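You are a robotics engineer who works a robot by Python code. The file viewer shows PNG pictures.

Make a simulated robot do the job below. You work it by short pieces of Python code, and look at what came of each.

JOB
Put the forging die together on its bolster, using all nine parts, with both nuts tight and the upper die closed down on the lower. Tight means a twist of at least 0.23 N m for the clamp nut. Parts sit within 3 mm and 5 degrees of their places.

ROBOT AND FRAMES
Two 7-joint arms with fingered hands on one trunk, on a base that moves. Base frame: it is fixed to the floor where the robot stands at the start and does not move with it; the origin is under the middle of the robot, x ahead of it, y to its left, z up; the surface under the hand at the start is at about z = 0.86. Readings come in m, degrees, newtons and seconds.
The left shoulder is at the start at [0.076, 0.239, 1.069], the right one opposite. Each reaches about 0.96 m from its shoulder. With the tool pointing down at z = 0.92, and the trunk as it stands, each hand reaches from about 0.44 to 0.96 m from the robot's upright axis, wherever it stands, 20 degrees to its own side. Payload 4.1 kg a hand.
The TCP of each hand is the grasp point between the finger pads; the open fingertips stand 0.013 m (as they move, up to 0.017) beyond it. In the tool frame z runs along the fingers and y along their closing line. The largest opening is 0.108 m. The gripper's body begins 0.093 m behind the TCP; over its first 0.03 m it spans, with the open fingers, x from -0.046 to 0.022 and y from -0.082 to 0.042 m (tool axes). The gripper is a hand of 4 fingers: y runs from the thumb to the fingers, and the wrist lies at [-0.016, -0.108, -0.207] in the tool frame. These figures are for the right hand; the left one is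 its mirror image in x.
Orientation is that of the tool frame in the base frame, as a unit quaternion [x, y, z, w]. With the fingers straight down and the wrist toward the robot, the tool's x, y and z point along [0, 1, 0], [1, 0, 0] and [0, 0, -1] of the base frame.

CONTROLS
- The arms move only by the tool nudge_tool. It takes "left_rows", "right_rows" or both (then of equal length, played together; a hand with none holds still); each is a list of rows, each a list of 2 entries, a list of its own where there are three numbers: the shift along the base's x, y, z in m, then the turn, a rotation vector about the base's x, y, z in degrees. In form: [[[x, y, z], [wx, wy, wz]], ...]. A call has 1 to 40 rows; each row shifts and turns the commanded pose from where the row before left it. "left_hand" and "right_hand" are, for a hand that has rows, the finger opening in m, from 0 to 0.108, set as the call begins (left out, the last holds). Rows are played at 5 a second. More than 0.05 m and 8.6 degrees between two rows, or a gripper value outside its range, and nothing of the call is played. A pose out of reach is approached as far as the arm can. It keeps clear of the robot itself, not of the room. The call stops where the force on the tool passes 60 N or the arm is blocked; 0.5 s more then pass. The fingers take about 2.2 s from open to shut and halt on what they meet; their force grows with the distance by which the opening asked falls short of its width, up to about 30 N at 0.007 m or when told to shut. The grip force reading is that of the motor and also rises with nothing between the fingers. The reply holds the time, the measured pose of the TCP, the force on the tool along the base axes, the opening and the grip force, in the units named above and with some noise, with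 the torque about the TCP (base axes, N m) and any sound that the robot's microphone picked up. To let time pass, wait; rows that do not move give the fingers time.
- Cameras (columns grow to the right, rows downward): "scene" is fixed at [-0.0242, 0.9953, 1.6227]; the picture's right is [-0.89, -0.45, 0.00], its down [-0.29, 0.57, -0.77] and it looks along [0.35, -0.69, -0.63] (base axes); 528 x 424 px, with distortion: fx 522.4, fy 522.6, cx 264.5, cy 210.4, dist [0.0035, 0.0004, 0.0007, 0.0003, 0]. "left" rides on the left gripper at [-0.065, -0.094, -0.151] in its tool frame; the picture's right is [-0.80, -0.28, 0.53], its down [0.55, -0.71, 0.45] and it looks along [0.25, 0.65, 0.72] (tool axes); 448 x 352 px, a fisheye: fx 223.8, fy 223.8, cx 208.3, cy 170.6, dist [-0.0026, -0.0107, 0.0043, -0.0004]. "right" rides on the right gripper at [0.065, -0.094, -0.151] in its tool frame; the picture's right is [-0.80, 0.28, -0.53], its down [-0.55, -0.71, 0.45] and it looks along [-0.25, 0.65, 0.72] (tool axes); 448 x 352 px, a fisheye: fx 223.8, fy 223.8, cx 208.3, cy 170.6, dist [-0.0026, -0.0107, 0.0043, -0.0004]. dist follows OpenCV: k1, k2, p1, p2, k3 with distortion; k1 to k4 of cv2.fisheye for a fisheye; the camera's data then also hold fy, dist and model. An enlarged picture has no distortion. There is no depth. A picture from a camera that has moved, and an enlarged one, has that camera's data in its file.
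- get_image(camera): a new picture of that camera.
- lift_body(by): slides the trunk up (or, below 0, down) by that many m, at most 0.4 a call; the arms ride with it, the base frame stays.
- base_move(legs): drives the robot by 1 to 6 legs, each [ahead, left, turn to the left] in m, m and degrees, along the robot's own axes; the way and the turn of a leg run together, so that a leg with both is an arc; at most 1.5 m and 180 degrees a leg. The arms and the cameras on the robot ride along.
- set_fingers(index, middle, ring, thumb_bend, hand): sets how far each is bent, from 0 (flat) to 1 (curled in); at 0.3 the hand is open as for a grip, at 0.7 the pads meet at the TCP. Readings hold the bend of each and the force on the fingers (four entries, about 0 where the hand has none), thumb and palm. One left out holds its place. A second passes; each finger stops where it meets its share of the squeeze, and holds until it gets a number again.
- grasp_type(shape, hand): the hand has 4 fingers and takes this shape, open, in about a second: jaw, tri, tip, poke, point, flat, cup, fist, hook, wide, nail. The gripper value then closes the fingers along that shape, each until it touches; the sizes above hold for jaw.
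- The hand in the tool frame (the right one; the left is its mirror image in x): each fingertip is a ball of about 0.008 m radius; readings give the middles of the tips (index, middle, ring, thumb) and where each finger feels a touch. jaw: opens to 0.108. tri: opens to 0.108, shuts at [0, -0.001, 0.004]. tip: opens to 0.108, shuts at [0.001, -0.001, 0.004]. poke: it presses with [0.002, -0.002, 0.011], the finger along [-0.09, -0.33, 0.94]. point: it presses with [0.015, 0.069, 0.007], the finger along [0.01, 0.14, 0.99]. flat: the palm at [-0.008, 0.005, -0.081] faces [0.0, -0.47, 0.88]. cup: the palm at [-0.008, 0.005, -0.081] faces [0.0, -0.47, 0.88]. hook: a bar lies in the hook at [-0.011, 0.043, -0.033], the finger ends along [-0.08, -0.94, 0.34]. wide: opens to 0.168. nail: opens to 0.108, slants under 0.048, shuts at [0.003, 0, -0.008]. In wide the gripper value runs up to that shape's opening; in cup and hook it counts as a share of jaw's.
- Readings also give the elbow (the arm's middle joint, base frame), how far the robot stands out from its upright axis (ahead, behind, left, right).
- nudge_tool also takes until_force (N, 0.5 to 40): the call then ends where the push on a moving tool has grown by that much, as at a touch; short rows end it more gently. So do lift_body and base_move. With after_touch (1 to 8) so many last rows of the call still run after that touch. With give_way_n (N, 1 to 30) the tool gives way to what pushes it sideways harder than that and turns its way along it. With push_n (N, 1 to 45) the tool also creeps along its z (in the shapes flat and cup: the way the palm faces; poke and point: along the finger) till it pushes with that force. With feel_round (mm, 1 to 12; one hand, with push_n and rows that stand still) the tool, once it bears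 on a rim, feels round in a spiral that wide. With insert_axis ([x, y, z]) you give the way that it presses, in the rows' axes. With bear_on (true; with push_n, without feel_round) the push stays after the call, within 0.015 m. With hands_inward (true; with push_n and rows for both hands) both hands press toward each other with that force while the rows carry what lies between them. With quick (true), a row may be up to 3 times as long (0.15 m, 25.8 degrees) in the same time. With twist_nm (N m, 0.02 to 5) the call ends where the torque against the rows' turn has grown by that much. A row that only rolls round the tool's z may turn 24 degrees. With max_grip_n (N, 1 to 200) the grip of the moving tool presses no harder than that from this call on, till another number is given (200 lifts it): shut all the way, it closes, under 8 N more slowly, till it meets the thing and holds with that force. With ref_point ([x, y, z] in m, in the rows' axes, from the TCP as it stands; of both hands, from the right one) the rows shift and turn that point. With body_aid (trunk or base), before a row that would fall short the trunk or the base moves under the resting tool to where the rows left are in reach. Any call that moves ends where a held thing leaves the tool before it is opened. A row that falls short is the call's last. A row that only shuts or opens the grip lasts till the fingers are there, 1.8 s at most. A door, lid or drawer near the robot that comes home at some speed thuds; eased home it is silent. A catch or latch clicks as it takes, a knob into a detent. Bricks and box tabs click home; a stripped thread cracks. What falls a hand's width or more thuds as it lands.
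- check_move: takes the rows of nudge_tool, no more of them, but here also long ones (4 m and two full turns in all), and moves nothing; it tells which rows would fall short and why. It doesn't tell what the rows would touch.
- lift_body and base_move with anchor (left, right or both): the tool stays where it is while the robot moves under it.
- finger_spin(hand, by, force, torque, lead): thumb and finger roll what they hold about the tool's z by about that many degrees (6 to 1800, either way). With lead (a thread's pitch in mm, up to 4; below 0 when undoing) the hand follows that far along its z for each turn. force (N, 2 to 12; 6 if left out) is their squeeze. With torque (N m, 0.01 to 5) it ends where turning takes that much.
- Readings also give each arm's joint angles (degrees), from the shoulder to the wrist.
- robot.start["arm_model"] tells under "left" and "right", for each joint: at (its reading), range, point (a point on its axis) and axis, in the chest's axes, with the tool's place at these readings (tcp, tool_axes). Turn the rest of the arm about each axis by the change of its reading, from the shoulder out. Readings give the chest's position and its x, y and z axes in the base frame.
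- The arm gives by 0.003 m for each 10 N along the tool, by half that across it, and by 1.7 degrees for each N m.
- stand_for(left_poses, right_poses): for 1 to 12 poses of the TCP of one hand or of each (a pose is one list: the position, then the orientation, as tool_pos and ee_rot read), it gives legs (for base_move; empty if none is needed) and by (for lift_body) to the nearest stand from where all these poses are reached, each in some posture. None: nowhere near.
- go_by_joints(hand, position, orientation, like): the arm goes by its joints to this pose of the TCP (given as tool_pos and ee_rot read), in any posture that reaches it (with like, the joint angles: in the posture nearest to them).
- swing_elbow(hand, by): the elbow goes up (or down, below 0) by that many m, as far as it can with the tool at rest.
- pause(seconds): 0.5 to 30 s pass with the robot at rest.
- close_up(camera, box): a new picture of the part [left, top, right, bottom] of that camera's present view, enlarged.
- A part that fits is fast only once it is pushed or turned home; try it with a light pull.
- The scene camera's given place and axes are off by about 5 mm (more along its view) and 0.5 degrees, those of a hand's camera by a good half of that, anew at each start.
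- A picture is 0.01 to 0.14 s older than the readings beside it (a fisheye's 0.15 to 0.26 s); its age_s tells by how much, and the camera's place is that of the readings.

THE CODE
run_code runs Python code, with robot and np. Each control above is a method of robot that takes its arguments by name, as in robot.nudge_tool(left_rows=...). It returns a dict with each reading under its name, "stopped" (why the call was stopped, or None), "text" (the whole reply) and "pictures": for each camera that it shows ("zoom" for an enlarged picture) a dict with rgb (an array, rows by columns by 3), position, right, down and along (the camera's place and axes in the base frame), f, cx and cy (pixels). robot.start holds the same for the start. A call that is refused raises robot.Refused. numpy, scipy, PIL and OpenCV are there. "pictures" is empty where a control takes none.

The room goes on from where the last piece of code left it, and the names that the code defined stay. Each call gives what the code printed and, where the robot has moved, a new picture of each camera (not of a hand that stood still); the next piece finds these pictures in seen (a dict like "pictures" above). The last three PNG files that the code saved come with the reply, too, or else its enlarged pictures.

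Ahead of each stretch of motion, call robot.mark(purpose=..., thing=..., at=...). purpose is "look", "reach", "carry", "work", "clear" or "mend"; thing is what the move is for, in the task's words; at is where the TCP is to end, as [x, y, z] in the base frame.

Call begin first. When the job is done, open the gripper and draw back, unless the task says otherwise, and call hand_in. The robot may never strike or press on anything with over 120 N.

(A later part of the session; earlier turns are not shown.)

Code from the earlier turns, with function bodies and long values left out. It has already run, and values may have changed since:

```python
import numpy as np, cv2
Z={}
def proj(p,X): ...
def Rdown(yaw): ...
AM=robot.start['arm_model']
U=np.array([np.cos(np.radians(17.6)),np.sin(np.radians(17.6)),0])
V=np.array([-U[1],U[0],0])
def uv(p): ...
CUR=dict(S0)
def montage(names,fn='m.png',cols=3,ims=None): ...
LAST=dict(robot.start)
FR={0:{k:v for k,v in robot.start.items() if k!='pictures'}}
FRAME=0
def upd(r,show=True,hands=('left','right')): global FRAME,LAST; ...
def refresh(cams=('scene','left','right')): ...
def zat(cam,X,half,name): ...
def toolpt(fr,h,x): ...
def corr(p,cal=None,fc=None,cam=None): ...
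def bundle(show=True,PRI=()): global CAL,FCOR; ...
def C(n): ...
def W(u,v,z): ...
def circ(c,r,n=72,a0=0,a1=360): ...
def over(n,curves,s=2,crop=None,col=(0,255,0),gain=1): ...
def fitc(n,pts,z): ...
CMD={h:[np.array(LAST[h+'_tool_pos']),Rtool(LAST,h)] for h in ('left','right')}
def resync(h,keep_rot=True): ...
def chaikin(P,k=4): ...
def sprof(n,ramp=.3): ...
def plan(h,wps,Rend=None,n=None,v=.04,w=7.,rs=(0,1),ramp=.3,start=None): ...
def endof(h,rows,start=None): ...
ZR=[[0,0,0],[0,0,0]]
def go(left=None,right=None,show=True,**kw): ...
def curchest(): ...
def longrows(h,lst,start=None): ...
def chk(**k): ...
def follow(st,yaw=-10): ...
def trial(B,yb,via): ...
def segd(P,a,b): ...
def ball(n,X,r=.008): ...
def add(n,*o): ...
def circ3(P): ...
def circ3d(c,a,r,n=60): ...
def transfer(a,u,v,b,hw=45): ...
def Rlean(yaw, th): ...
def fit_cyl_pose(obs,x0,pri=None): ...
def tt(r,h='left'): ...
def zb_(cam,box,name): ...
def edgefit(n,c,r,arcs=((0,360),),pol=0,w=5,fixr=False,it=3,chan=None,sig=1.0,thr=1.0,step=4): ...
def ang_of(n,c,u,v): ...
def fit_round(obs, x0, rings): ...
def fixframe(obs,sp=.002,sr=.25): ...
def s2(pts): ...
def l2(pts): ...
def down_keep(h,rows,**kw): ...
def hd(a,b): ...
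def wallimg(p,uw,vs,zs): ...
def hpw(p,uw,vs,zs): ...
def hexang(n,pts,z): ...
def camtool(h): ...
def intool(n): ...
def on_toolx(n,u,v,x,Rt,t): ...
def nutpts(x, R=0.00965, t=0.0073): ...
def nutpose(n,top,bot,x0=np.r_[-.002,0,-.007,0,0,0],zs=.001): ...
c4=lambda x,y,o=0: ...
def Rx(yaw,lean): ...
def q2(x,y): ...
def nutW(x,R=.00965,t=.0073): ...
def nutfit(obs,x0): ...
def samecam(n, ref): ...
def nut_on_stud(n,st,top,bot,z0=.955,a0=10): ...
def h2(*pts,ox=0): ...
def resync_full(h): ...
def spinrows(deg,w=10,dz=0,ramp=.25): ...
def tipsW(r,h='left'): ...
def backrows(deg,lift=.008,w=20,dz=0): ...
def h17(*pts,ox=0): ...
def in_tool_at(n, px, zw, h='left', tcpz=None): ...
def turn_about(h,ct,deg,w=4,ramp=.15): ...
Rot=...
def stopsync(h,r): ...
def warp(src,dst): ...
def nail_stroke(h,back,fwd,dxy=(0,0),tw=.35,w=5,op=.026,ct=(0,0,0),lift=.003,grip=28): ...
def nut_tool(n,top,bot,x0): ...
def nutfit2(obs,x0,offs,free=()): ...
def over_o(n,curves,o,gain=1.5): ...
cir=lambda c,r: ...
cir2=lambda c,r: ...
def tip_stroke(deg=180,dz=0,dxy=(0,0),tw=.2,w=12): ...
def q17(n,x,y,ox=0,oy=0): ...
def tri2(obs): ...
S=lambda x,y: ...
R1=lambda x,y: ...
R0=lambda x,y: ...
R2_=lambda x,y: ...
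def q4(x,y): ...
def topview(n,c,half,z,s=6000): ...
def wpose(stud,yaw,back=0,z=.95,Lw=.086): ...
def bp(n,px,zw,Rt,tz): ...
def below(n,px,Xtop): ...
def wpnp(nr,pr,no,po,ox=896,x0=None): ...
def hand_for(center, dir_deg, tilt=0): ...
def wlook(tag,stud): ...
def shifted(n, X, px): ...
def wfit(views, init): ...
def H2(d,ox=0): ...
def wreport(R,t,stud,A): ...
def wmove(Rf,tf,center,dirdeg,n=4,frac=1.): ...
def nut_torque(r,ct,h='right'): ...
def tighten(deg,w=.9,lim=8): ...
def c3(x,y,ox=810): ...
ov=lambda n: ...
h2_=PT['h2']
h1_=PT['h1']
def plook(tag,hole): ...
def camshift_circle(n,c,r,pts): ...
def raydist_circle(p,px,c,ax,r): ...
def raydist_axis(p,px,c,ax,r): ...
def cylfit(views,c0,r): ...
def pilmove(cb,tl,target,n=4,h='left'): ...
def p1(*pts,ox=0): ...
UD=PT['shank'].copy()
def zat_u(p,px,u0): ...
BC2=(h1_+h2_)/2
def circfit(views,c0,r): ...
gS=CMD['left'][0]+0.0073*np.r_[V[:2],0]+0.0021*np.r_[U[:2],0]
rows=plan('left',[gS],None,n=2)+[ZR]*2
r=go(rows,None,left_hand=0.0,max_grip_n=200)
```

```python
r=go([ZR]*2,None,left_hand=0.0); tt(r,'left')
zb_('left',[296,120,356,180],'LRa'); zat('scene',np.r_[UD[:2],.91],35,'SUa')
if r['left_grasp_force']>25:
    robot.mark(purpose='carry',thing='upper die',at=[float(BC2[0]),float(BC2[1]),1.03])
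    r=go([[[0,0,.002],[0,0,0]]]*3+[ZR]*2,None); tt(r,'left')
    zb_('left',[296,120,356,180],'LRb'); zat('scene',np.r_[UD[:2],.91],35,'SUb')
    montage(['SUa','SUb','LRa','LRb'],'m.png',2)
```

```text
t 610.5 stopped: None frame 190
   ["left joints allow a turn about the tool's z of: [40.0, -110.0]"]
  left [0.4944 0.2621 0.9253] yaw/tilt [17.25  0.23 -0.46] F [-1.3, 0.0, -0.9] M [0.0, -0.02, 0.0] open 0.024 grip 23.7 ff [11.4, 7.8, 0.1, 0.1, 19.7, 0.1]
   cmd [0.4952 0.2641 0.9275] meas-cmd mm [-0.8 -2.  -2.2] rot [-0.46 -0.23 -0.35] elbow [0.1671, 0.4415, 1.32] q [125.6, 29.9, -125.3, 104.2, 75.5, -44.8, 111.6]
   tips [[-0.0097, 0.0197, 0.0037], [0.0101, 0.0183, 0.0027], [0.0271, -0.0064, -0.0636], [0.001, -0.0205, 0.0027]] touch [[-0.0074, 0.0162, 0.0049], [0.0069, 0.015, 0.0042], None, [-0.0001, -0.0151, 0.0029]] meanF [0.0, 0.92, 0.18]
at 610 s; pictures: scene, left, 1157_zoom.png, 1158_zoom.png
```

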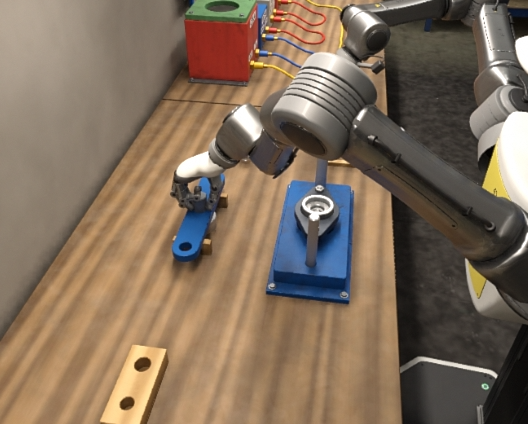

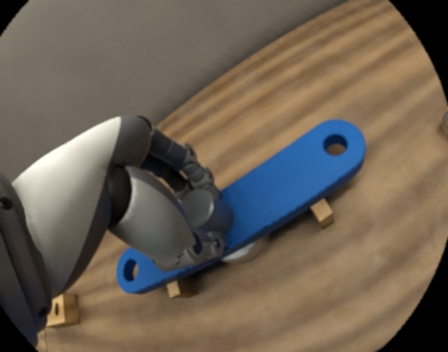

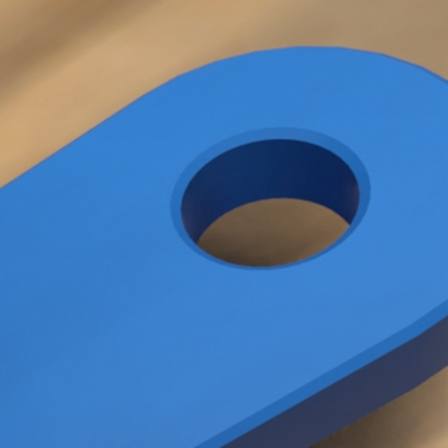

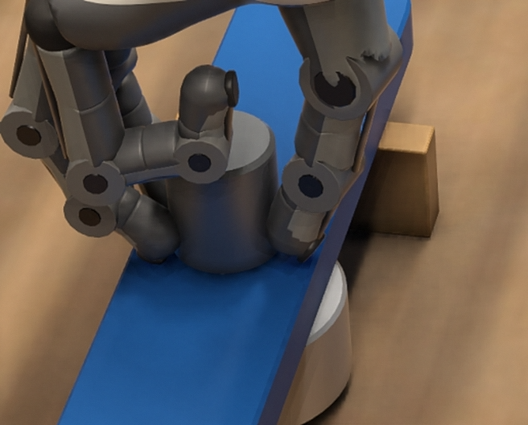

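```python
robot.mark(purpose='carry',thing='upper die',at=[float(BC2[0]),float(BC2[1]),1.03])
r=go([[[0,0,d],[0,0,0]] for d in(.001,.002,.002,.002)]+[ZR]*2,None); tt(r,'left')
refresh(('scene','left'))
zb_('left',[296,120,356,180],'LRb'); zat('scene',np.r_[UD[:2],.91],35,'SUb')
montage(['SUa','SUb','LRa','LRb'],'m.png',2)
```

```text
t 612.2 stopped: None frame 191
   ["left joints allow a turn about the tool's z of: [40.0, -110.0]"]
  left [0.4953 0.2623 0.9276] yaw/tilt [17.25  0.3  -0.36] F [-3.2, 1.4, -16.1] M [0.01, -0.04, -0.02] open 0.0198 grip 29.8 ff [13.0, 11.0, 0.0, 0.0, 25.2, 0.0]
   cmd [0.4952 0.2641 0.9345] meas-cmd mm [ 0.1 -1.8 -6.9] rot [-0.36 -0.3  -0.35] elbow [0.1642, 0.4376, 1.3228] q [126.4, 29.7, -125.9, 104.5, 75.9, -44.2, 111.8]
   tips [[-0.0109, 0.0202, 0.0039], [0.0099, 0.0175, 0.0042], [0.027, -0.0048, -0.0704], [0.001, -0.0205, 0.0027]] touch [[-0.0076, 0.0158, 0.0039], [0.0066, 0.0131, 0.0053], None, [-0.0002, -0.015, 0.003]] meanF [-1.56, 1.41, -15.27]
at 612 s; pictures: scene, left, m.png
```

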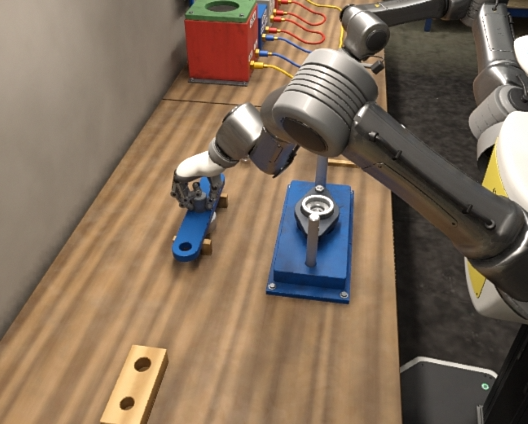

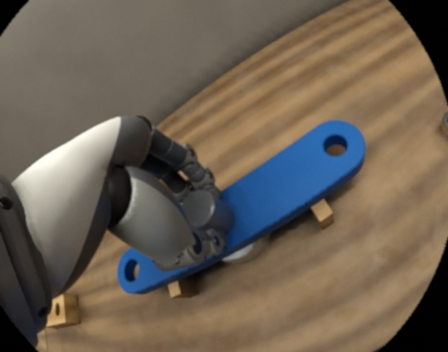

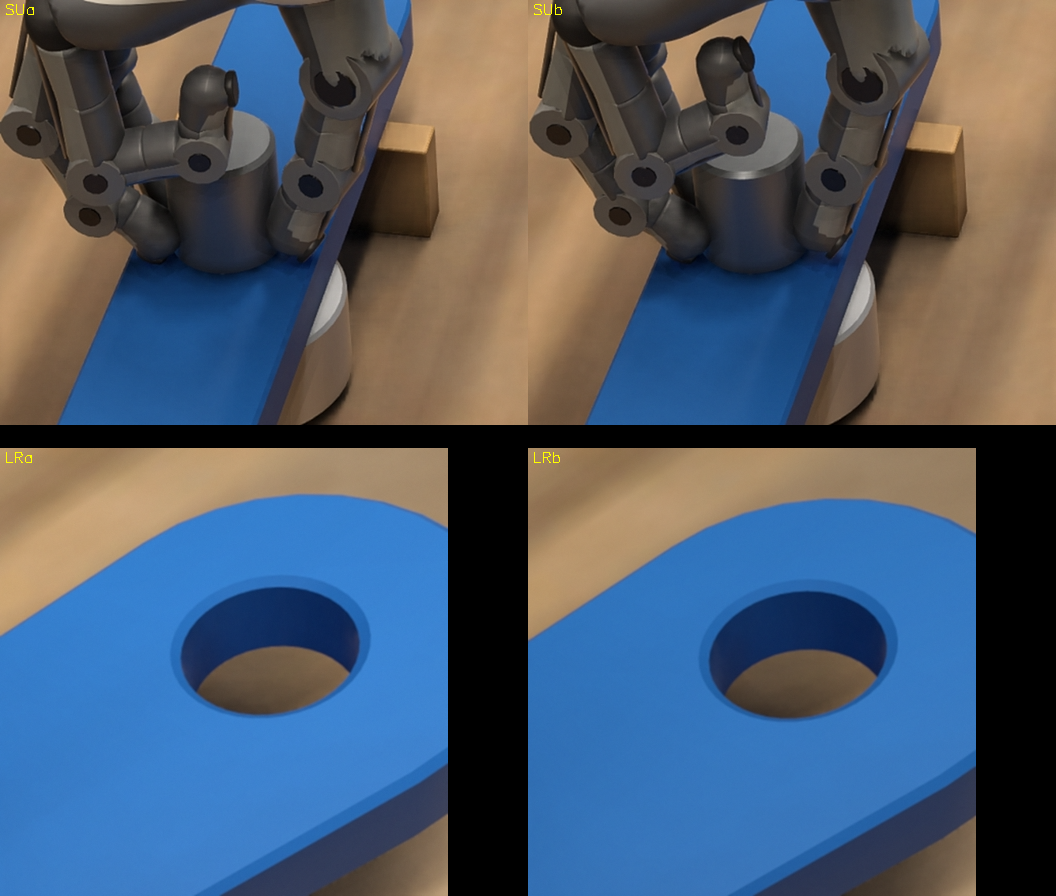

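```python
r=go([[[0,0,d],[0,0,0]] for d in(.002,.002,.002,.001)]+[ZR]*2,None); tt(r,'left')
refresh(('scene','left'))
zb_('left',[296,120,356,180],'LRc'); zat('scene',np.r_[UD[:2],.91],35,'SUc')
montage(['SUb','SUc','LRb','LRc'],'m.png',2)
```

```text
t 613.9 stopped: None frame 192
   ["left joints allow a turn about the tool's z of: [40.0, -110.0]"]
  left [0.4952 0.2628 0.9333] yaw/tilt [17.25  0.3  -0.36] F [-0.8, 2.6, -21.9] M [0.02, -0.01, -0.06] open 0.0193 grip 29.9 ff [15.3, 11.8, 0.1, 0.1, 23.3, 0.0]
   cmd [0.4952 0.2641 0.9415] meas-cmd mm [ 0.  -1.3 -8.2] rot [-0.36 -0.3  -0.35] elbow [0.159, 0.4384, 1.328] q [126.8, 30.0, -125.5, 104.5, 76.8, -44.5, 110.9]
   tips [[-0.0113, 0.0206, 0.0039], [0.0112, 0.0171, 0.0046], [0.027, -0.0048, -0.0704], [0.0009, -0.019, 0.0023]] touch [[-0.009, 0.0155, 0.0036], [0.0083, 0.0124, 0.0038], None, [0.0002, -0.0134, 0.0029]] meanF [-1.0, 1.2, -22.62]
at 614 s; pictures: scene, left, m.png
```

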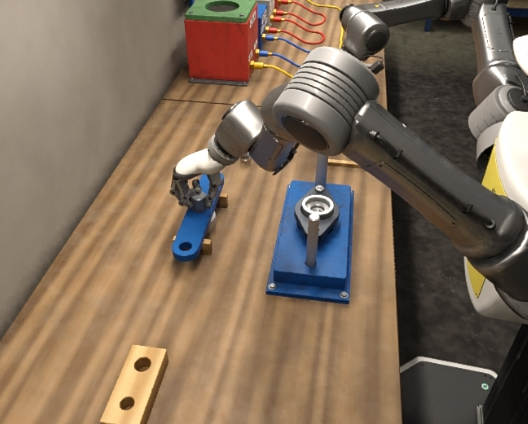

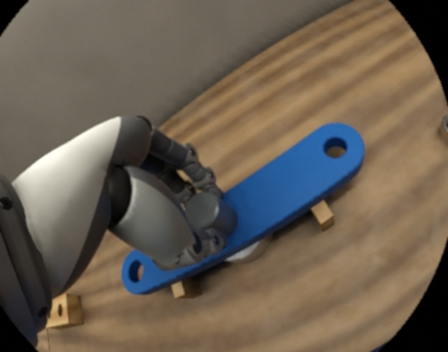

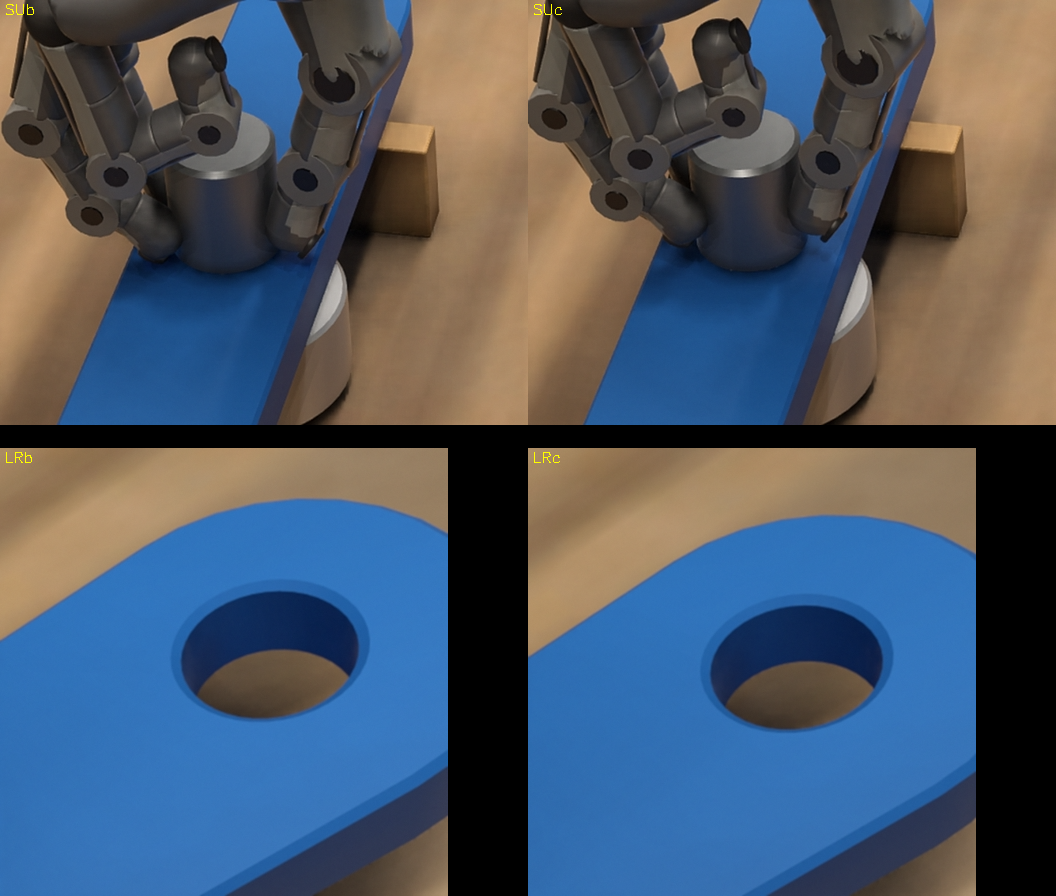

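```python
am=robot.start['arm_model']
import json
print(json.dumps(am)[:3500])
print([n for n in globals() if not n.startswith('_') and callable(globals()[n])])
print(LAST['text'])
```

```text
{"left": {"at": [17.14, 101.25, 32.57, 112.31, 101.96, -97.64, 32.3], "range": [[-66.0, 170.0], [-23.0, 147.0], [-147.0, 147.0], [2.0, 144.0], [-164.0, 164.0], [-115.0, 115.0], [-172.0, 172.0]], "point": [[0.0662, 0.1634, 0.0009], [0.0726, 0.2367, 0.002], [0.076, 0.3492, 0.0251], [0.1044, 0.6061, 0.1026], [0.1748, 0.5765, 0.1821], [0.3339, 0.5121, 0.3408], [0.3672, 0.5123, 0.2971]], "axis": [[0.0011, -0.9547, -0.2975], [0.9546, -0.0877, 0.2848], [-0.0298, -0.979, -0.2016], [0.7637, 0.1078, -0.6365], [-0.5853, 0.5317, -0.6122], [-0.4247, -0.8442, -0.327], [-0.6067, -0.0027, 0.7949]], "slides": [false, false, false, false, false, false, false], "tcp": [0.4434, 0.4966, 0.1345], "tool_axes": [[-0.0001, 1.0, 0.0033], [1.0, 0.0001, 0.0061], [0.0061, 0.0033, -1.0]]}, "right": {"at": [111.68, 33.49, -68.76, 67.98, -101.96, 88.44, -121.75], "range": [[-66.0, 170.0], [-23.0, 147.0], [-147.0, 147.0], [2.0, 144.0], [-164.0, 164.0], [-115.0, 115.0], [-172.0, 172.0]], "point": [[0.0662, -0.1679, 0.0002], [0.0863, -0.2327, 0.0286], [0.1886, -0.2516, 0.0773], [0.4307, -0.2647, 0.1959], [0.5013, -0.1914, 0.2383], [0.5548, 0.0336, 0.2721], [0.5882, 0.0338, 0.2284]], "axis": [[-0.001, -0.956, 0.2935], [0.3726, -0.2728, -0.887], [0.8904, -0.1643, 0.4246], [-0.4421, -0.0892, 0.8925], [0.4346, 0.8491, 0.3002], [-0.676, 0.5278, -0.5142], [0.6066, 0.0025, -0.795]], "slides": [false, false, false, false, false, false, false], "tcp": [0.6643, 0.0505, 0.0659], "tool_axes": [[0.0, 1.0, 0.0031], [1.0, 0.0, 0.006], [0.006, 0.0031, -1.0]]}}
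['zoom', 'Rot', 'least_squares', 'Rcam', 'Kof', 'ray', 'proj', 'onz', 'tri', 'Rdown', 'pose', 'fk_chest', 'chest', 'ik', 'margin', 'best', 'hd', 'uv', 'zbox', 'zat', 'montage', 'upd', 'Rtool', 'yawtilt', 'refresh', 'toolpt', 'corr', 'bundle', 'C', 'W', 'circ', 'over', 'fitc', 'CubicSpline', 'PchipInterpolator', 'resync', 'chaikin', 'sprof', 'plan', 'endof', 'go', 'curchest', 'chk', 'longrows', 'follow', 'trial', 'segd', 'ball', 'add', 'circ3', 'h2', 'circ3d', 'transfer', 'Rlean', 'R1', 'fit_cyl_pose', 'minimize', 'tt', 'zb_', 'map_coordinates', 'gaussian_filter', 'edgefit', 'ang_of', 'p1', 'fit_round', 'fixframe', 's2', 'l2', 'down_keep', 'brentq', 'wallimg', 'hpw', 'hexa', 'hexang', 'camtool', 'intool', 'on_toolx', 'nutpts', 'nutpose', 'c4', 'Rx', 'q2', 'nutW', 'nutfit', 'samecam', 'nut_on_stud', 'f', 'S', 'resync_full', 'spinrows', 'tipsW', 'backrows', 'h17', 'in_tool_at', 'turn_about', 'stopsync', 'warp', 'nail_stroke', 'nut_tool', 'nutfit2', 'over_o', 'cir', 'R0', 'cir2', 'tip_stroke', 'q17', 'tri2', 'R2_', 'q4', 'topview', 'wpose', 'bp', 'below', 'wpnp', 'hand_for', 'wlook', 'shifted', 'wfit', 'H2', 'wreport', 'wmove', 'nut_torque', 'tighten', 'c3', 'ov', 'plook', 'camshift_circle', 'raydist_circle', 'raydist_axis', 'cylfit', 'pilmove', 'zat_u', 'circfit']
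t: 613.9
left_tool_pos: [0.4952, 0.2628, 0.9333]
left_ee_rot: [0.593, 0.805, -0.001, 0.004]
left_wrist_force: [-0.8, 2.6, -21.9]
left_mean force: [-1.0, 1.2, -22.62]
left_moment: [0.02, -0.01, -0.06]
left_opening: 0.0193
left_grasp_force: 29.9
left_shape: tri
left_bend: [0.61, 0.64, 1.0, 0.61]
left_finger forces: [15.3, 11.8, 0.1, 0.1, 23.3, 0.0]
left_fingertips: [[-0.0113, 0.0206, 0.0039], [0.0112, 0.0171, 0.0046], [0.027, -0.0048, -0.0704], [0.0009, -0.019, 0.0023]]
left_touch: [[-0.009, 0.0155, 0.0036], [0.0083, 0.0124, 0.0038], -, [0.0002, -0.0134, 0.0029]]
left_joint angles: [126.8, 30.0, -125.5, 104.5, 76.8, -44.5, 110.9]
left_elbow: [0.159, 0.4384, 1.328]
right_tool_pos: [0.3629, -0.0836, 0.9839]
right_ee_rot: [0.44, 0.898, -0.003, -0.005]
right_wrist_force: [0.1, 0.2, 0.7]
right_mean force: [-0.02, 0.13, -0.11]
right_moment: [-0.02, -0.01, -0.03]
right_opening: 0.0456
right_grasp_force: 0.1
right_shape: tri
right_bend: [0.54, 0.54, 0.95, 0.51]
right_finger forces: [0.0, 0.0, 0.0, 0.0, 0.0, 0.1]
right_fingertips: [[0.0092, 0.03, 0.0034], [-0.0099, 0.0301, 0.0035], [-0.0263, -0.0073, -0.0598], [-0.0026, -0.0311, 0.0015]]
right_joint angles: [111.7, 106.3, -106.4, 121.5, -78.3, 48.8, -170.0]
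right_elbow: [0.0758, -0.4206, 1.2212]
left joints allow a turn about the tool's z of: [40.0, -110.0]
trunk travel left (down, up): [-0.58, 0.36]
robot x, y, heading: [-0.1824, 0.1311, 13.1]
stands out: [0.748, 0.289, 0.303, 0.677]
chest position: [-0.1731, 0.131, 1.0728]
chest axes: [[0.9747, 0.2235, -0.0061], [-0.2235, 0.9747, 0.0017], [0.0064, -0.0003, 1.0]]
at 614 s; pictures: none, as the robot has not moved
```

```python
print(uv(UD),uv(BC2),uv(h1_),uv(h2_))
```

```text
[0.5498 0.0992 0.9499] [0.3006 0.0984 0.9047] [0.3006 0.218  0.9047] [ 0.3006 -0.0212  0.9047]
at 614 s; pictures: none, as the robot has not moved
```

```python
AX={h:np.array(AM[h]['axis'])/np.linalg.norm(AM[h]['axis'],axis=1)[:,None] for h in('left','right')}
PT={h:np.array(AM[h]['point']) for h in AX}; AT={h:np.array(AM[h]['at']) for h in AX}; RG=np.array(AM['left']['range'])
def rod(a,t):
    K=np.array([[0,-a[2],a[1]],[a[2],0,-a[0]],[-a[1],a[0],0]]); return np.eye(3)+np.sin(t)*K+(1-np.cos(t))*K@K
def fkj(h,q):
    R=np.eye(3); t=np.zeros(3); P=[];A=[]
    for i in range(7):
        p=PT[h][i]; P.append(R@p+t); A.append(R@AX[h][i]); Ri=rod(AX[h][i],np.radians(q[i]-AT[h][i])); t=R@(p-Ri@p)+t; R=R@Ri
    x=R@np.array(AM[h]['tcp'])+t; P=np.array(P);A=np.array(A)
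    return x,R@np.array(AM[h]['tool_axes']).T,P,np.r_[np.cross(A,x-P).T,A.T]
def rlog(M):
    c=np.clip((np.trace(M)-1)/2,-1,1); t=np.arccos(c); v=np.array([M[2,1]-M[1,2],M[0,2]-M[2,0],M[1,0]-M[0,1]])/2; s=np.linalg.norm(v); return v*(t/s) if s>1e-9 else v
def ikf(h,p,Rt,ch,q,it=40,ns=0.0):
    c,Rc=ch; pl=Rc.T@(np.array(p)-c); Rl=Rc.T@Rt.as_matrix(); q=np.array(q,float); mid=RG.mean(1); hw=(RG[:,1]-RG[:,0])/2
    for k in range(it):
        x,R,P,J=fkj(h,q); e=np.r_[pl-x,.3*rlog(Rl@R.T)]; J[3:]*=.3
        if np.linalg.norm(e)<2e-4 and (ns==0 or k>6): break
        w=np.ones(7)
        for _ in range(3):
            Jw=J*w; Ji=Jw.T@np.linalg.inv(Jw@Jw.T+1e-5*np.eye(6)); dq=Ji@e
            if ns and k<6: dq+=(np.diag(w)-Ji@Jw)@(-ns*((q-mid)/hw)**7)
            m=np.abs(dq).max()
            if m>.3: dq*=.3/m
            qn=q+np.degrees(dq); bad=((qn<RG[:,0]+2)|(qn>RG[:,1]-2))&(w>0)
            if not bad.any(): break
            w[bad]=0
        q=np.clip(qn,RG[:,0]+2,RG[:,1]-2)
    x,R,P,J=fkj(h,q); return q,np.linalg.norm(np.r_[pl-x,.3*rlog(Rl@R.T)]),(Rc@P.T).T+c
def track(h,poses,ch,q,ns=.1):
    Q=[];E=[];Ps=[]
    for p,R in poses:
        q,e,P=ikf(h,p,R,ch,q,it=25,ns=ns); Q.append(q);E.append(e);Ps.append(P)
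    return np.array(Q),np.array(E),np.array(Ps)
rng=np.random.default_rng(0)
def families(h,poses,ch,n=40):
    out=[]
    for _ in range(n):
        q0=rng.uniform(RG[:,0],RG[:,1]); q,e,P=ikf(h,*poses[0],ch,q0,it=60)
        if e>1e-3: continue
        Q,E,Ps=track(h,[poses[0]]*4+list(poses),ch,q,ns=.3); Q,E,Ps=Q[4:],E[4:],Ps[4:]
        if E.max()<1.5e-3:
            mg=np.minimum(Q-RG[:,0],RG[:,1]-Q).min(); out.append((mg,Q,Ps))
    out.sort(key=lambda a:-a[0]); res=[]
    for o in out:
        if all(np.abs(o[1][0]-r[1][0]).max()>60 for r in res): res.append(o)
    return res
dirv=lambda a:np.array([np.cos(np.radians(a)),np.sin(np.radians(a)),0])
ch=curchest()
def seq(c0,c1,a0,a1,d,dy,n=10):
    return [((c0+(c1-c0)*s)+d*dirv(a0+(a1-a0)*s),Rdown(a0+(a1-a0)*s+dy)) for s in np.linspace(0,1,n)]
c0=np.r_[UD[:2],.91]; c1=np.r_[BC2[:2],1.06]
import time; t0=time.time()
for name,sg in(('CW',-1),('CCW',1)):
    for h,a0 in(('left',107.6),('right',-72.4)):
        for yaw0 in(17.6,197.6):
            fs=families(h,seq(c0,c0,a0,a0+90*sg,.095,yaw0-a0),ch,n=14)
            print(name,'carry1',h,'yaw',yaw0,'->',yaw0+90*sg)
            for mg,Q,Ps in fs[:3]: print('    mg',round(mg),Q[0].round().astype(int),Q[-1].round().astype(int),'elb',Ps[0][3].round(2),Ps[-1][3].round(2))
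print(time.time()-t0)
```

```text
CW carry1 left yaw 17.6 -> -72.4
    mg 31 [ 83  47 -76 112  54 -84  91] [ 87  23 -59  48 107 -73 -46] elb [0.16 0.61 1.11] [0.23 0.47 1.1 ]
CW carry1 left yaw 197.6 -> 107.6
CW carry1 right yaw 17.6 -> -72.4
    mg 19 [ 104   53 -100   91 -102   53 -117] [ 117   23 -112   75  -71   96  -33] elb [ 0.31 -0.17  1.23] [0.29 0.04 1.26]
    mg 7 [ 98  55 -98 112  60 -60  86] [ 126   20 -117   98  119  -84  165] elb [ 0.32 -0.19  1.2 ] [0.26 0.06 1.31]
CW carry1 right yaw 197.6 -> 107.6
CCW carry1 left yaw 17.6 -> 107.6
    mg 15 [ 108   47 -101   92 -105   60 -100] [ 117   14 -115   63  -62  100  -29] elb [0.16 0.57 1.24] [0.22 0.36 1.24]
    mg 7 [ 99  49 -96 113  59 -70  99] [ 128    9 -120   83  133  -87  165] elb [0.16 0.6  1.2 ] [0.19 0.3  1.29]
CCW carry1 left yaw 197.6 -> 287.6
    mg 2 [  99   20  -89   41  135 -113 -132] [ 85  46 -71 108  99 -53  -7] elb [0.24 0.43 1.15] [0.17 0.61 1.12]
    mg 2 [ 102   17 -142   25   -9  113   19] [ 102   46 -105   89  -40   37  131] elb [0.24 0.42 1.14] [0.17 0.58 1.21]
CCW carry1 right yaw 17.6 -> 107.6
    mg 32 [ 79  52 -72 112  55 -76  75] [ 89  20 -55  36 107 -83 -62] elb [ 0.33 -0.21  1.09] [0.34 0.02 1.1 ]
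    mg 4 [  52   -8    1   99   -9 -111    8] [ 84  16 -35  38  88 -89 -60] elb [0.22 0.08 0.85] [0.33 0.03 1.07]
CCW carry1 right yaw 197.6 -> 287.6
9.470628499984741
at 614 s; pictures: none, as the robot has not moved
```

```python
def seq2(c0,c1,a0,a1,d,dy,n=10):
    c0h=c0.copy(); c0h[2]=c1[2]; c1l=c1.copy(); c1l[2]=.985
    return seq(c0,c0h,a0,a0,d,dy,3)+seq(c0h,c1,a0,a1,d,dy,n)[1:]+seq(c1,c1l,a1,a1,d,dy,3)[1:]
c0=np.r_[UD[:2],.89]
for h,a0 in(('left',197.6),('right',17.6)):
    for yaw0 in(107.6,-72.4):
        fs=families(h,seq2(c0,c1,a0,a0-90,.09,yaw0-a0),ch,n=24)
        print('CW carry2',h,'yaw',yaw0,'->',yaw0-90)
        for mg,Q,Ps in fs[:4]: print('    mg',round(mg),Q[0].round().astype(int),Q[-1].round().astype(int),'elb',Ps[0][3].round(2),Ps[-1][3].round(2),'wr',Ps[0][5].round(2),Ps[-1][5].round(2))
def both(lst):
    # lst of ((pL,yawL),(pR,yawR))
    return dict(left_rows=longrows('left',[a for a,b in lst]),right_rows=longrows('right',[b for a,b in lst]))
def pair(c,a,d,yl,yr,dr=None): return ((c+d*dirv(a),yl),(c-(dr or d)*dirv(a),yr))
cU=np.r_[UD[:2],.892]; up=np.array([0,0,1.])
L=[((CMD['left'][0]+.06*up,17.6),(np.array([.45,.02,1.0]),25)),pair(cU+.07*up,107.6,.097,17.6,17.6),pair(cU,107.6,.097,17.6,17.6)]
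L+=[pair(cU+.015*up,107.6+t,.097,17.6+t,17.6+t) for t in(0,-15,-30,-45,-60,-75,-90)]+[pair(cU-.005*up,17.6,.097,-72.4,-72.4)]
print(chk(**both(L)))
```

```text
CW carry2 left yaw 107.6 -> 17.599999999999994
    mg 6 [ 115   13 -116   61  -63   98  -29] [125  51 -93 130 -97  77 -69] elb [0.22 0.35 1.23] [0.1  0.55 1.34] wr [0.43 0.13 1.1 ] [0.12 0.25 1.19]
CW carry2 left yaw -72.4 -> -162.4
    mg 20 [ 112   42 -124   93  -11   26  109] [107  46 -97  98 -34  88  65] elb [0.17 0.54 1.25] [0.16 0.57 1.24] wr [0.39 0.34 1.1 ] [0.34 0.29 1.19]
    mg 17 [ 62  27 -35  82 -99  84 148] [103  46 -92  97 -36  90  68] elb [0.18 0.55 0.95] [0.17 0.57 1.22] wr [0.39 0.34 1.1 ] [0.34 0.29 1.19]
    mg 12 [ 98  47 -91 107 109 -37 -12] [ 92  45 -61 111 142 -96 -82] elb [0.17 0.59 1.19] [0.17 0.59 1.17] wr [0.39 0.34 1.1 ] [0.34 0.29 1.19]
CW carry2 right yaw 107.6 -> 17.599999999999994
CW carry2 right yaw -72.4 -> -162.4
['every row is in reach']
at 614 s; pictures: scene
```

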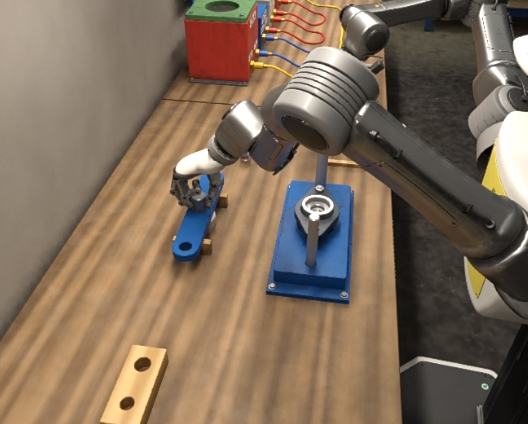

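```python
def cpath(n=16):
    # centre and angle along the second carry
    s=np.linspace(0,1,n)
    u=np.interp(s,[0,.12,.55,.8,.9,1],[.55,.55,.48,.34,.3006,.3006]); z=np.interp(s,[0,.12,.55,.7,.9,1],[.89,.92,1.02,1.06,1.06,.985]); a=np.interp(s,[0,.12,.75,1],[0,0,-90,-90])
    return [(W(uu,.099,zz),aa) for uu,zz,aa in zip(u,z,a)]
for h,a0 in(('left',197.6),('right',17.6)):
    for yaw0 in(107.6,-72.4):
        poses=[(c+.09*dirv(a0+a),Rdown(yaw0+a)) for c,a in cpath()]
        fs=families(h,poses,ch,n=24)
        print('CW carry2',h,'yaw',yaw0,'->',yaw0-90)
        for mg,Q,Ps in fs[:4]: print('    mg',round(mg),Q[0].round().astype(int),Q[-1].round().astype(int),'elb',Ps[0][3].round(2),Ps[-1][3].round(2),'wr',Ps[0][5].round(2),Ps[-1][5].round(2))
```

```text
CW carry2 left yaw 107.6 -> 17.599999999999994
CW carry2 left yaw -72.4 -> -162.4
    mg 14 [ 111   42 -123   93  -14   27  111] [ 109   46 -100   98  -32   86   63] elb [0.17 0.54 1.25] [0.16 0.56 1.25] wr [0.39 0.34 1.1 ] [0.34 0.29 1.19]
    mg 13 [ 75  39 -61  83 -79  64 148] [108  46 -99  98 -32  87  63] elb [0.18 0.59 1.05] [0.16 0.57 1.25] wr [0.39 0.34 1.1 ] [0.34 0.29 1.19]
    mg 8 [ 69  37 -51 107  86 -71  -8] [ 94  45 -63 111 143 -95 -84] elb [0.17 0.59 1.01] [0.17 0.59 1.18] wr [0.39 0.34 1.1 ] [0.34 0.29 1.19]
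CW carry2 right yaw 107.6 -> 17.599999999999994
CW carry2 right yaw -72.4 -> -162.4
at 614 s; pictures: none, as the robot has not moved
```

```python
for yaw0 in(107.6,-72.4):
    for k,(c,a) in enumerate(cpath()):
        if k in(0,3,6,9,12,15):
            p=c+.09*dirv(17.6+a); fs=families('right',[(p,Rdown(yaw0+a))],ch,n=16)
            print('yaw',round(yaw0+a),p.round(2),[(round(mg),Q[0].round().astype(int).tolist()) for mg,Q,Ps in fs[:3]])
```

```text
yaw 108 [0.58 0.29 0.89] [(37, [88, 23, -60, 42, 112, -78, -60]), (15, [91, 19, -106, 17, -21, 79, 92]), (11, [97, -1, 90, 13, -35, -93, -85])]
yaw 96 [0.57 0.27 0.94] [(47, [89, 35, -67, 63, 114, -68, -40]), (34, [82, 27, -48, 36, -80, 81, 118]), (14, [105, -9, 104, 38, -50, -98, -86])]
yaw 68 [0.53 0.21 0.99] [(49, [104, 54, -92, 95, 106, -44, 6]), (27, [113, 50, -120, 77, -30, 37, 143]), (5, [121, -18, 121, 71, -66, -90, -82])]
yaw 39 [0.46 0.16 1.03] [(25, [92, 62, -65, 97, -95, 70, -147]), (24, [84, 60, -58, 120, 74, -77, 54]), (3, [144, -20, 141, 96, -82, -72, -70])]
yaw 18 [0.32 0.11 1.06] [(21, [108, 70, -71, 123, -93, 83, -106]), (2, [-40, 145, 69, 138, 87, -61, 91])]
yaw 18 [0.28 0.1  0.98] [(9, [102, 69, -72, 135, -101, 82, -94]), (2, [-58, 145, 83, 128, -97, 67, -98])]
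yaw -72 [0.58 0.29 0.89] []
yaw -84 [0.57 0.27 0.94] []
yaw -112 [0.53 0.21 0.99] []
yaw -141 [0.46 0.16 1.03] [(3, [124, 26, -119, 61, 152, -112, -164])]
yaw -162 [0.32 0.11 1.06] [(11, [119, 51, -110, 87, -30, 104, 42]), (8, [111, 53, -80, 99, 152, -107, -109])]
yaw -162 [0.28 0.1  0.98] [(17, [104, 55, -79, 113, 147, -97, -105])]
at 614 s; pictures: none, as the robot has not moved
```

```python
qL0=np.array(LAST['left_joint angles']); qR0=np.array(LAST['right_joint angles'])
# end poses of carry 2 for several distances (u of the plate centre relative to the present stand)
for uu in(.30,.34,.38,.42,.46):
    print('u',uu)
    for h,sg in(('left',1),('right',-1)):
        for yaw in(17.6,-162.4):
            poses=[(W(uu,.0984+sg*.09,z),Rdown(yaw)) for z in(1.06,1.02,.985)]
            fs=families(h,poses,ch,n=14)
            print('  ',h,yaw,[(round(mg),Q[0].round().astype(int).tolist()) for mg,Q,Ps in fs[:3] if Q[0][0]>0 and Q[0][2]<0])
```

```text
u 0.3
   left 17.6 [(14, [127, 56, -85, 125, -88, 83, -79])]
   left -162.4 [(23, [117, 48, -102, 95, -25, 92, 62]), (14, [99, 46, -58, 106, 149, -101, -80])]
   right 17.6 [(9, [113, 73, -75, 129, -90, 82, -101])]
   right -162.4 [(14, [119, 55, -107, 96, -30, 101, 47]), (10, [109, 56, -75, 108, 154, -104, -103])]
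u 0.34
   left 17.6 [(19, [127, 56, -90, 120, -89, 79, -85])]
   left -162.4 [(19, [117, 46, -104, 87, -25, 96, 57]), (12, [103, 45, -65, 98, 149, -103, -89])]
   right 17.6 []
   right -162.4 [(12, [119, 52, -111, 87, -30, 103, 42]), (9, [112, 53, -81, 99, 152, -106, -110])]
u 0.38
   left 17.6 [(3, [119, 58, -86, 137, 83, -83, 110])]
   left -162.4 [(14, [115, 43, -104, 78, -27, 101, 54]), (9, [105, 43, -70, 90, 148, -106, -95])]
   right 17.6 [(22, [106, 68, -72, 117, -96, 82, -110])]
   right -162.4 [(8, [119, 47, -114, 78, -30, 107, 37])]
u 0.42
   left 17.6 [(31, [116, 55, -83, 108, -95, 82, -96]), (9, [122, 57, -93, 131, 82, -77, 106])]
   left -162.4 [(10, [116, 39, -110, 68, -25, 105, 46]), (6, [108, 40, -75, 80, 148, -109, -103])]
   right 17.6 [(30, [104, 65, -72, 109, -97, 81, -115])]
   right -162.4 [(4, [118, 42, -117, 67, -29, 111, 31]), (2, [113, 44, -88, 80, 149, -113, -121])]
u 0.46
   left 17.6 [(38, [123, 54, -96, 102, -91, 71, -101]), (16, [112, 56, -84, 124, 78, -83, 99])]
   left -162.4 [(4, [115, 34, -114, 55, -23, 111, 40]), (2, [109, 36, -80, 68, 147, -113, -110])]
   right 17.6 [(15, [117, 66, -95, 126, 78, -67, 85])]
   right -162.4 [(2, [122, 34, -134, 55, -19, 113, 17]), (2, [120, 36, -105, 66, 154, -113, -135])]
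at 614 s; pictures: none, as the robot has not moved
```

```python
refresh()
def planview(p,z,u0=.12,u1=.86,v0=-.40,v1=.42,res=.001):
    us=np.arange(u1,u0,-res); vs=np.arange(v1,v0,-res); VV,UU=np.meshgrid(vs,us)
    X=UU[...,None]*U+VV[...,None]*V+np.array([0,0,z]); q=proj(p,X.reshape(-1,3)).reshape(len(us),len(vs),2).astype(np.float32)
    im=cv2.remap(p['rgb'],q[...,0],q[...,1],cv2.INTER_LINEAR)
    for uu in np.arange(.2,u1,.1):
        y=int((u1-uu)/res); cv2.line(im,(0,y),(im.shape[1],y),(0,255,0),1); cv2.putText(im,'%.1f'%uu,(2,y-2),0,.4,(255,255,0),1)
    for vv in np.arange(-.3,v1,.1):
        x=int((v1-vv)/res); cv2.line(im,(x,0),(x,im.shape[0]),(0,255,0),1); cv2.putText(im,'%.1f'%vv,(x+2,12),0,.4,(255,255,0),1)
    return im
Z['sc']=dict(CUR['scene'],cam='scene',frame=FRAME); Z['rc']=dict(CUR['right'],cam='right',frame=FRAME); Z['lc']=dict(CUR['left'],cam='left',frame=FRAME)
try:
    ims=[planview(C(n),.868) for n in('sc','rc')]
except Exception as e:
    print(e); ims=[planview(Z[n],.868) for n in('sc','rc')]
montage(['sc','rc'],'m.png',2,ims)
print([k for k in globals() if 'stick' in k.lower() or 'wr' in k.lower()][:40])
```

```text
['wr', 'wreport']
at 614 s; pictures: m.png
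```

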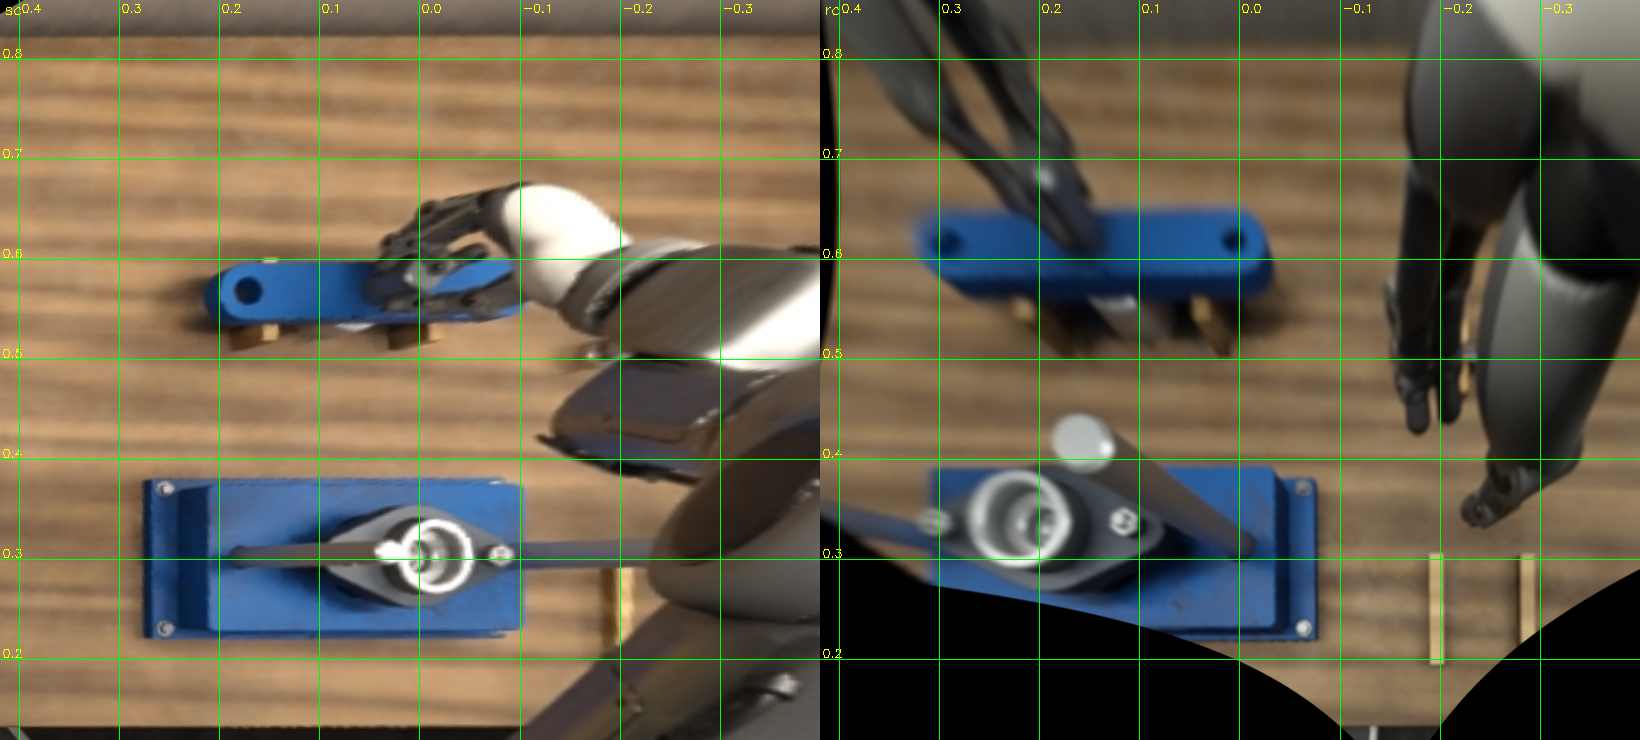

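```python
def Rl(yaw,lean):  # lean about the tool's closing axis
    return Rdown(yaw)*Rot.from_rotvec([0,np.radians(lean),0])
print('wrist for lean 20 at yaw -72.4', uv(Rl(-72.4,20).apply([-.016,-.108,-.207])), 'lean0',uv(Rl(-72.4,0).apply([-.016,-.108,-.207])))
def chz(dz): return (ch[0]+np.array([0,0,dz]),ch[1])
seedRB=np.array([117,23,-112,75,-71,96,-33.]); seedLA=np.array([110,25,-110,70,100,-50,-20.])
for v0 in(.099,-.068):
  for dz in(0,.1,.2):
    out=[]
    for lean in(0,-10,-20,10,20):
        q,e,P=ikf('right',W(.545+.085,v0,.89),Rl(-72.4,lean),chz(dz),seedRB,it=80,ns=.2)
        out.append((lean,round(e*1000),round(np.minimum(q-RG[:,0],RG[:,1]-q).min()),int(q[3]),int(q[5])))
    q,e,P=ikf('left',W(.545+.097,v0,.89),Rl(-72.4,0),chz(dz),seedLA,it=80,ns=.2)
    print(v0,dz,out,'left far',round(e*1000),q.round().astype(int))
```

```text
wrist for lean 20 at yaw -72.4 [-0.0858  0.108   0.189 ] lean0 [-0.016  0.108  0.207]
0.099 0 [(0, 6, 5, 6, 100), (-10, 33, 4, 6, 104), (-20, 62, 6, 9, 109), (10, 0, 22, 29, 93), (20, 0, 28, 44, 86)] left far 0 [ 93  25 -78  48 125 -64 -51]
0.099 0.1 [(0, 11, 4, 6, 93), (-10, 38, 4, 6, 97), (-20, 65, 4, 6, 102), (10, 0, 22, 24, 88), (20, 0, 31, 40, 82)] left far 0 [ 85  20 -78  43 122 -60 -56]
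0.099 0.2 [(0, 27, 4, 6, 85), (-10, 53, 4, 6, 90), (-20, 80, 4, 6, 94), (10, 3, 3, 8, 80), (20, 0, 23, 27, 77)] left far 5 [ 75   5 -46  21  91 -67 -69]
-0.068 0 [(0, 0, 22, 36, 92), (-10, 0, 6, 8, 102), (-20, 30, 8, 11, 104), (10, 0, 29, 50, 85), (20, 0, 31, 61, 79)] left far 48 [ 89   2 -48  32  90 -72 -44]
-0.068 0.1 [(0, 0, 28, 32, 87), (-10, 6, 8, 10, 93), (-20, 34, 8, 10, 97), (10, 0, 31, 47, 80), (20, 0, 30, 58, 74)] left far 61 [ 81   0 -52  35  89 -65 -46]
-0.068 0.2 [(0, 0, 14, 16, 82), (-10, 21, 6, 8, 86), (-20, 49, 7, 8, 90), (10, 0, 30, 37, 75), (20, 0, 28, 49, 69)] left far 90 [ 72  -1 -56  36  88 -58 -49]
at 614 s; pictures: none, as the robot has not moved
```

```python
zb_('left',[290,185,350,245],'LB1'); zb_('left',[150,258,210,318],'LB2')
zat('scene',W(.55,.172,.885),22,'SB2'); zat('right',W(.53,.03,.885),16,'RB1'); zat('right',W(.53,.17,.885),16,'RB2'); zat('scene',W(.53,.03,.885),22,'SB1')
def rect(u0,u1,v0,v1,z,n=8):
    t=np.linspace(0,1,n)[:,None]; c=[W(u0,v0,z),W(u1,v0,z),W(u1,v1,z),W(u0,v1,z)]
    return np.vstack([c[i]+(c[(i+1)%4]-c[i])*t for i in range(4)])
cv=[rect(.51,.59,.099+.062,.099+.078,.8936),rect(.51,.59,.099-.078,.099-.062,.8936)]
ns=['LB1','LB2','SB2','RB1','RB2','SB1']
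montage(ns,'m.png',3,[over(n,cv,s=1,gain=1.3) for n in ns])
```

```text
at 614 s; pictures: m.png
```

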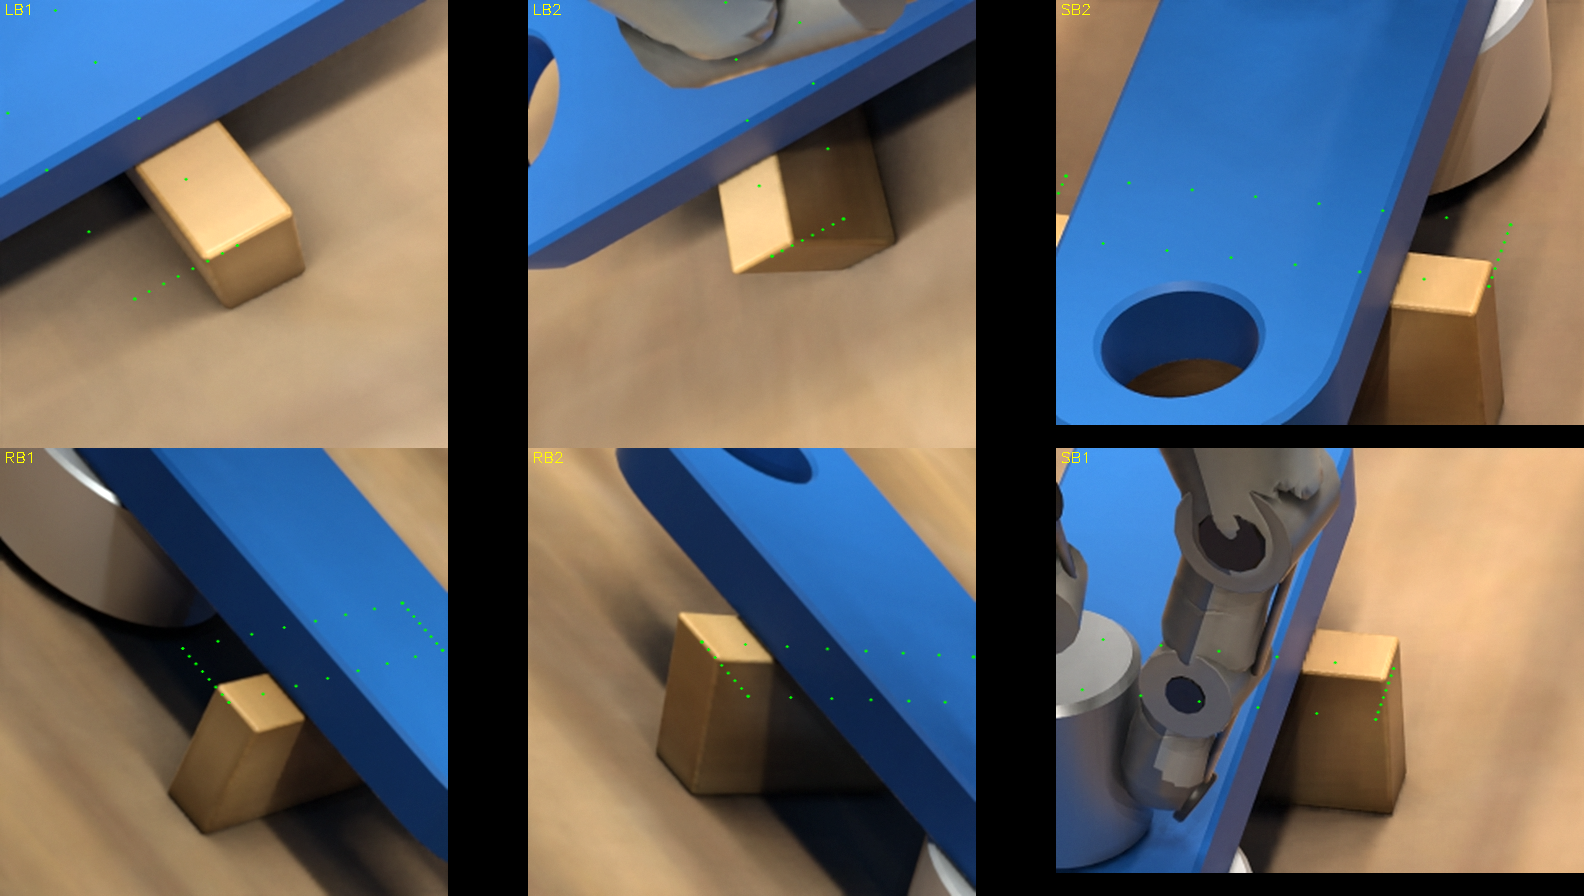

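```python
D1=.110; cD=np.r_[0.4952,0.2615,0.893]
gL=np.r_[gS[:2]-np.array([0,.001]),0.893]+D1*V; gR=cD-D1*V+np.array([0,-.001,0])
print(gL,gR,uv(gL),uv(gR))
rR=plan('right',[W(.46,-.15,.985),np.r_[gR[:2],.975],np.r_[gR[:2],.925],gR],17.6,v=.035,rs=(0,.7))
rL=[ZR]*2+plan('left',[np.r_[gL[:2],.942],np.r_[gL[:2],.92],gL],17.6,n=len(rR)-2)
print(len(rR),len(rL))
more=[pair(cD+.025*up,107.6+t,D1,17.6+t,17.6+t) for t in(0,-15,-30,-45,-60,-75,-90)]+[pair(cD-.005*up,17.6,D1,-72.4,-72.4)]
mL=longrows('left',[a for a,b in more],endof('left',rL)); mR=longrows('right',[b for a,b in more],endof('right',rR))
print(chk(left_rows=rL+mL,right_rows=rR+mR))
tops=[np.r_[h1_[:2],1.022],np.r_[h2_[:2],1.022]]
def posesof(h,rows,start=None):
    out=[]; st=start or CMD[h]
    for r_ in rows: st=endof(h,[r_],st); out.append(tuple(st))
    return out
for h,rows,q0 in(('left',rL+mL,qL0),('right',rR+mR,qR0)):
    Q,E,Ps=track(h,posesof(h,rows),ch,q0,ns=.05)
    dmin=[min(segd(np.array(tops),P[i],P[i+1]).min() for i in(3,4,5)) for P in Ps]
    print(h,'err',E.max().round(4),'q end',Q[-1].round(),'pillar dist',np.round(dmin,2)); print(np.array([uv(p) for p in Ps[-1][3:]]).round(3))
```

```text
[0.4619 0.368  0.893 ] [0.5285 0.1556 0.893 ] [0.5516 0.2111 0.893 ] [ 0.5508 -0.0114  0.893 ]
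14 14
['left hand would fall short: row 22 (row 22: the arm would meet the other arm; short by 0.021 m and 1.0 degrees; another posture of the arm reaches the last pose; with body_aid the robot looks for a place from which the rows are in reach)']
left err 0.0 q end [ 92.  17. -69.  31. 119. -72. -58.] pillar dist [0.2  0.2  0.2  0.2  0.2  0.19 0.19 0.19 0.19 0.19 0.18 0.17 0.16 0.16 0.18 0.21 0.24 0.26 0.27 0.24 0.16 0.16]
[[0.359 0.333 1.11 ]
 [0.463 0.296 1.115]
 [0.679 0.208 1.095]
 [0.678 0.175 1.051]]
right err 0.0 q end [ 111.   24. -106.   78.  -78.  100.  -28.] pillar dist [0.25 0.24 0.23 0.22 0.21 0.21 0.2  0.19 0.19 0.2  0.19 0.17 0.16 0.16 0.17 0.15 0.14 0.15 0.16 0.15 0.14 0.13]
[[ 0.304 -0.071  1.228]
 [ 0.379  0.005  1.201]
 [ 0.425  0.208  1.095]
 [ 0.425  0.175  1.051]]
at 614 s; pictures: scene
```

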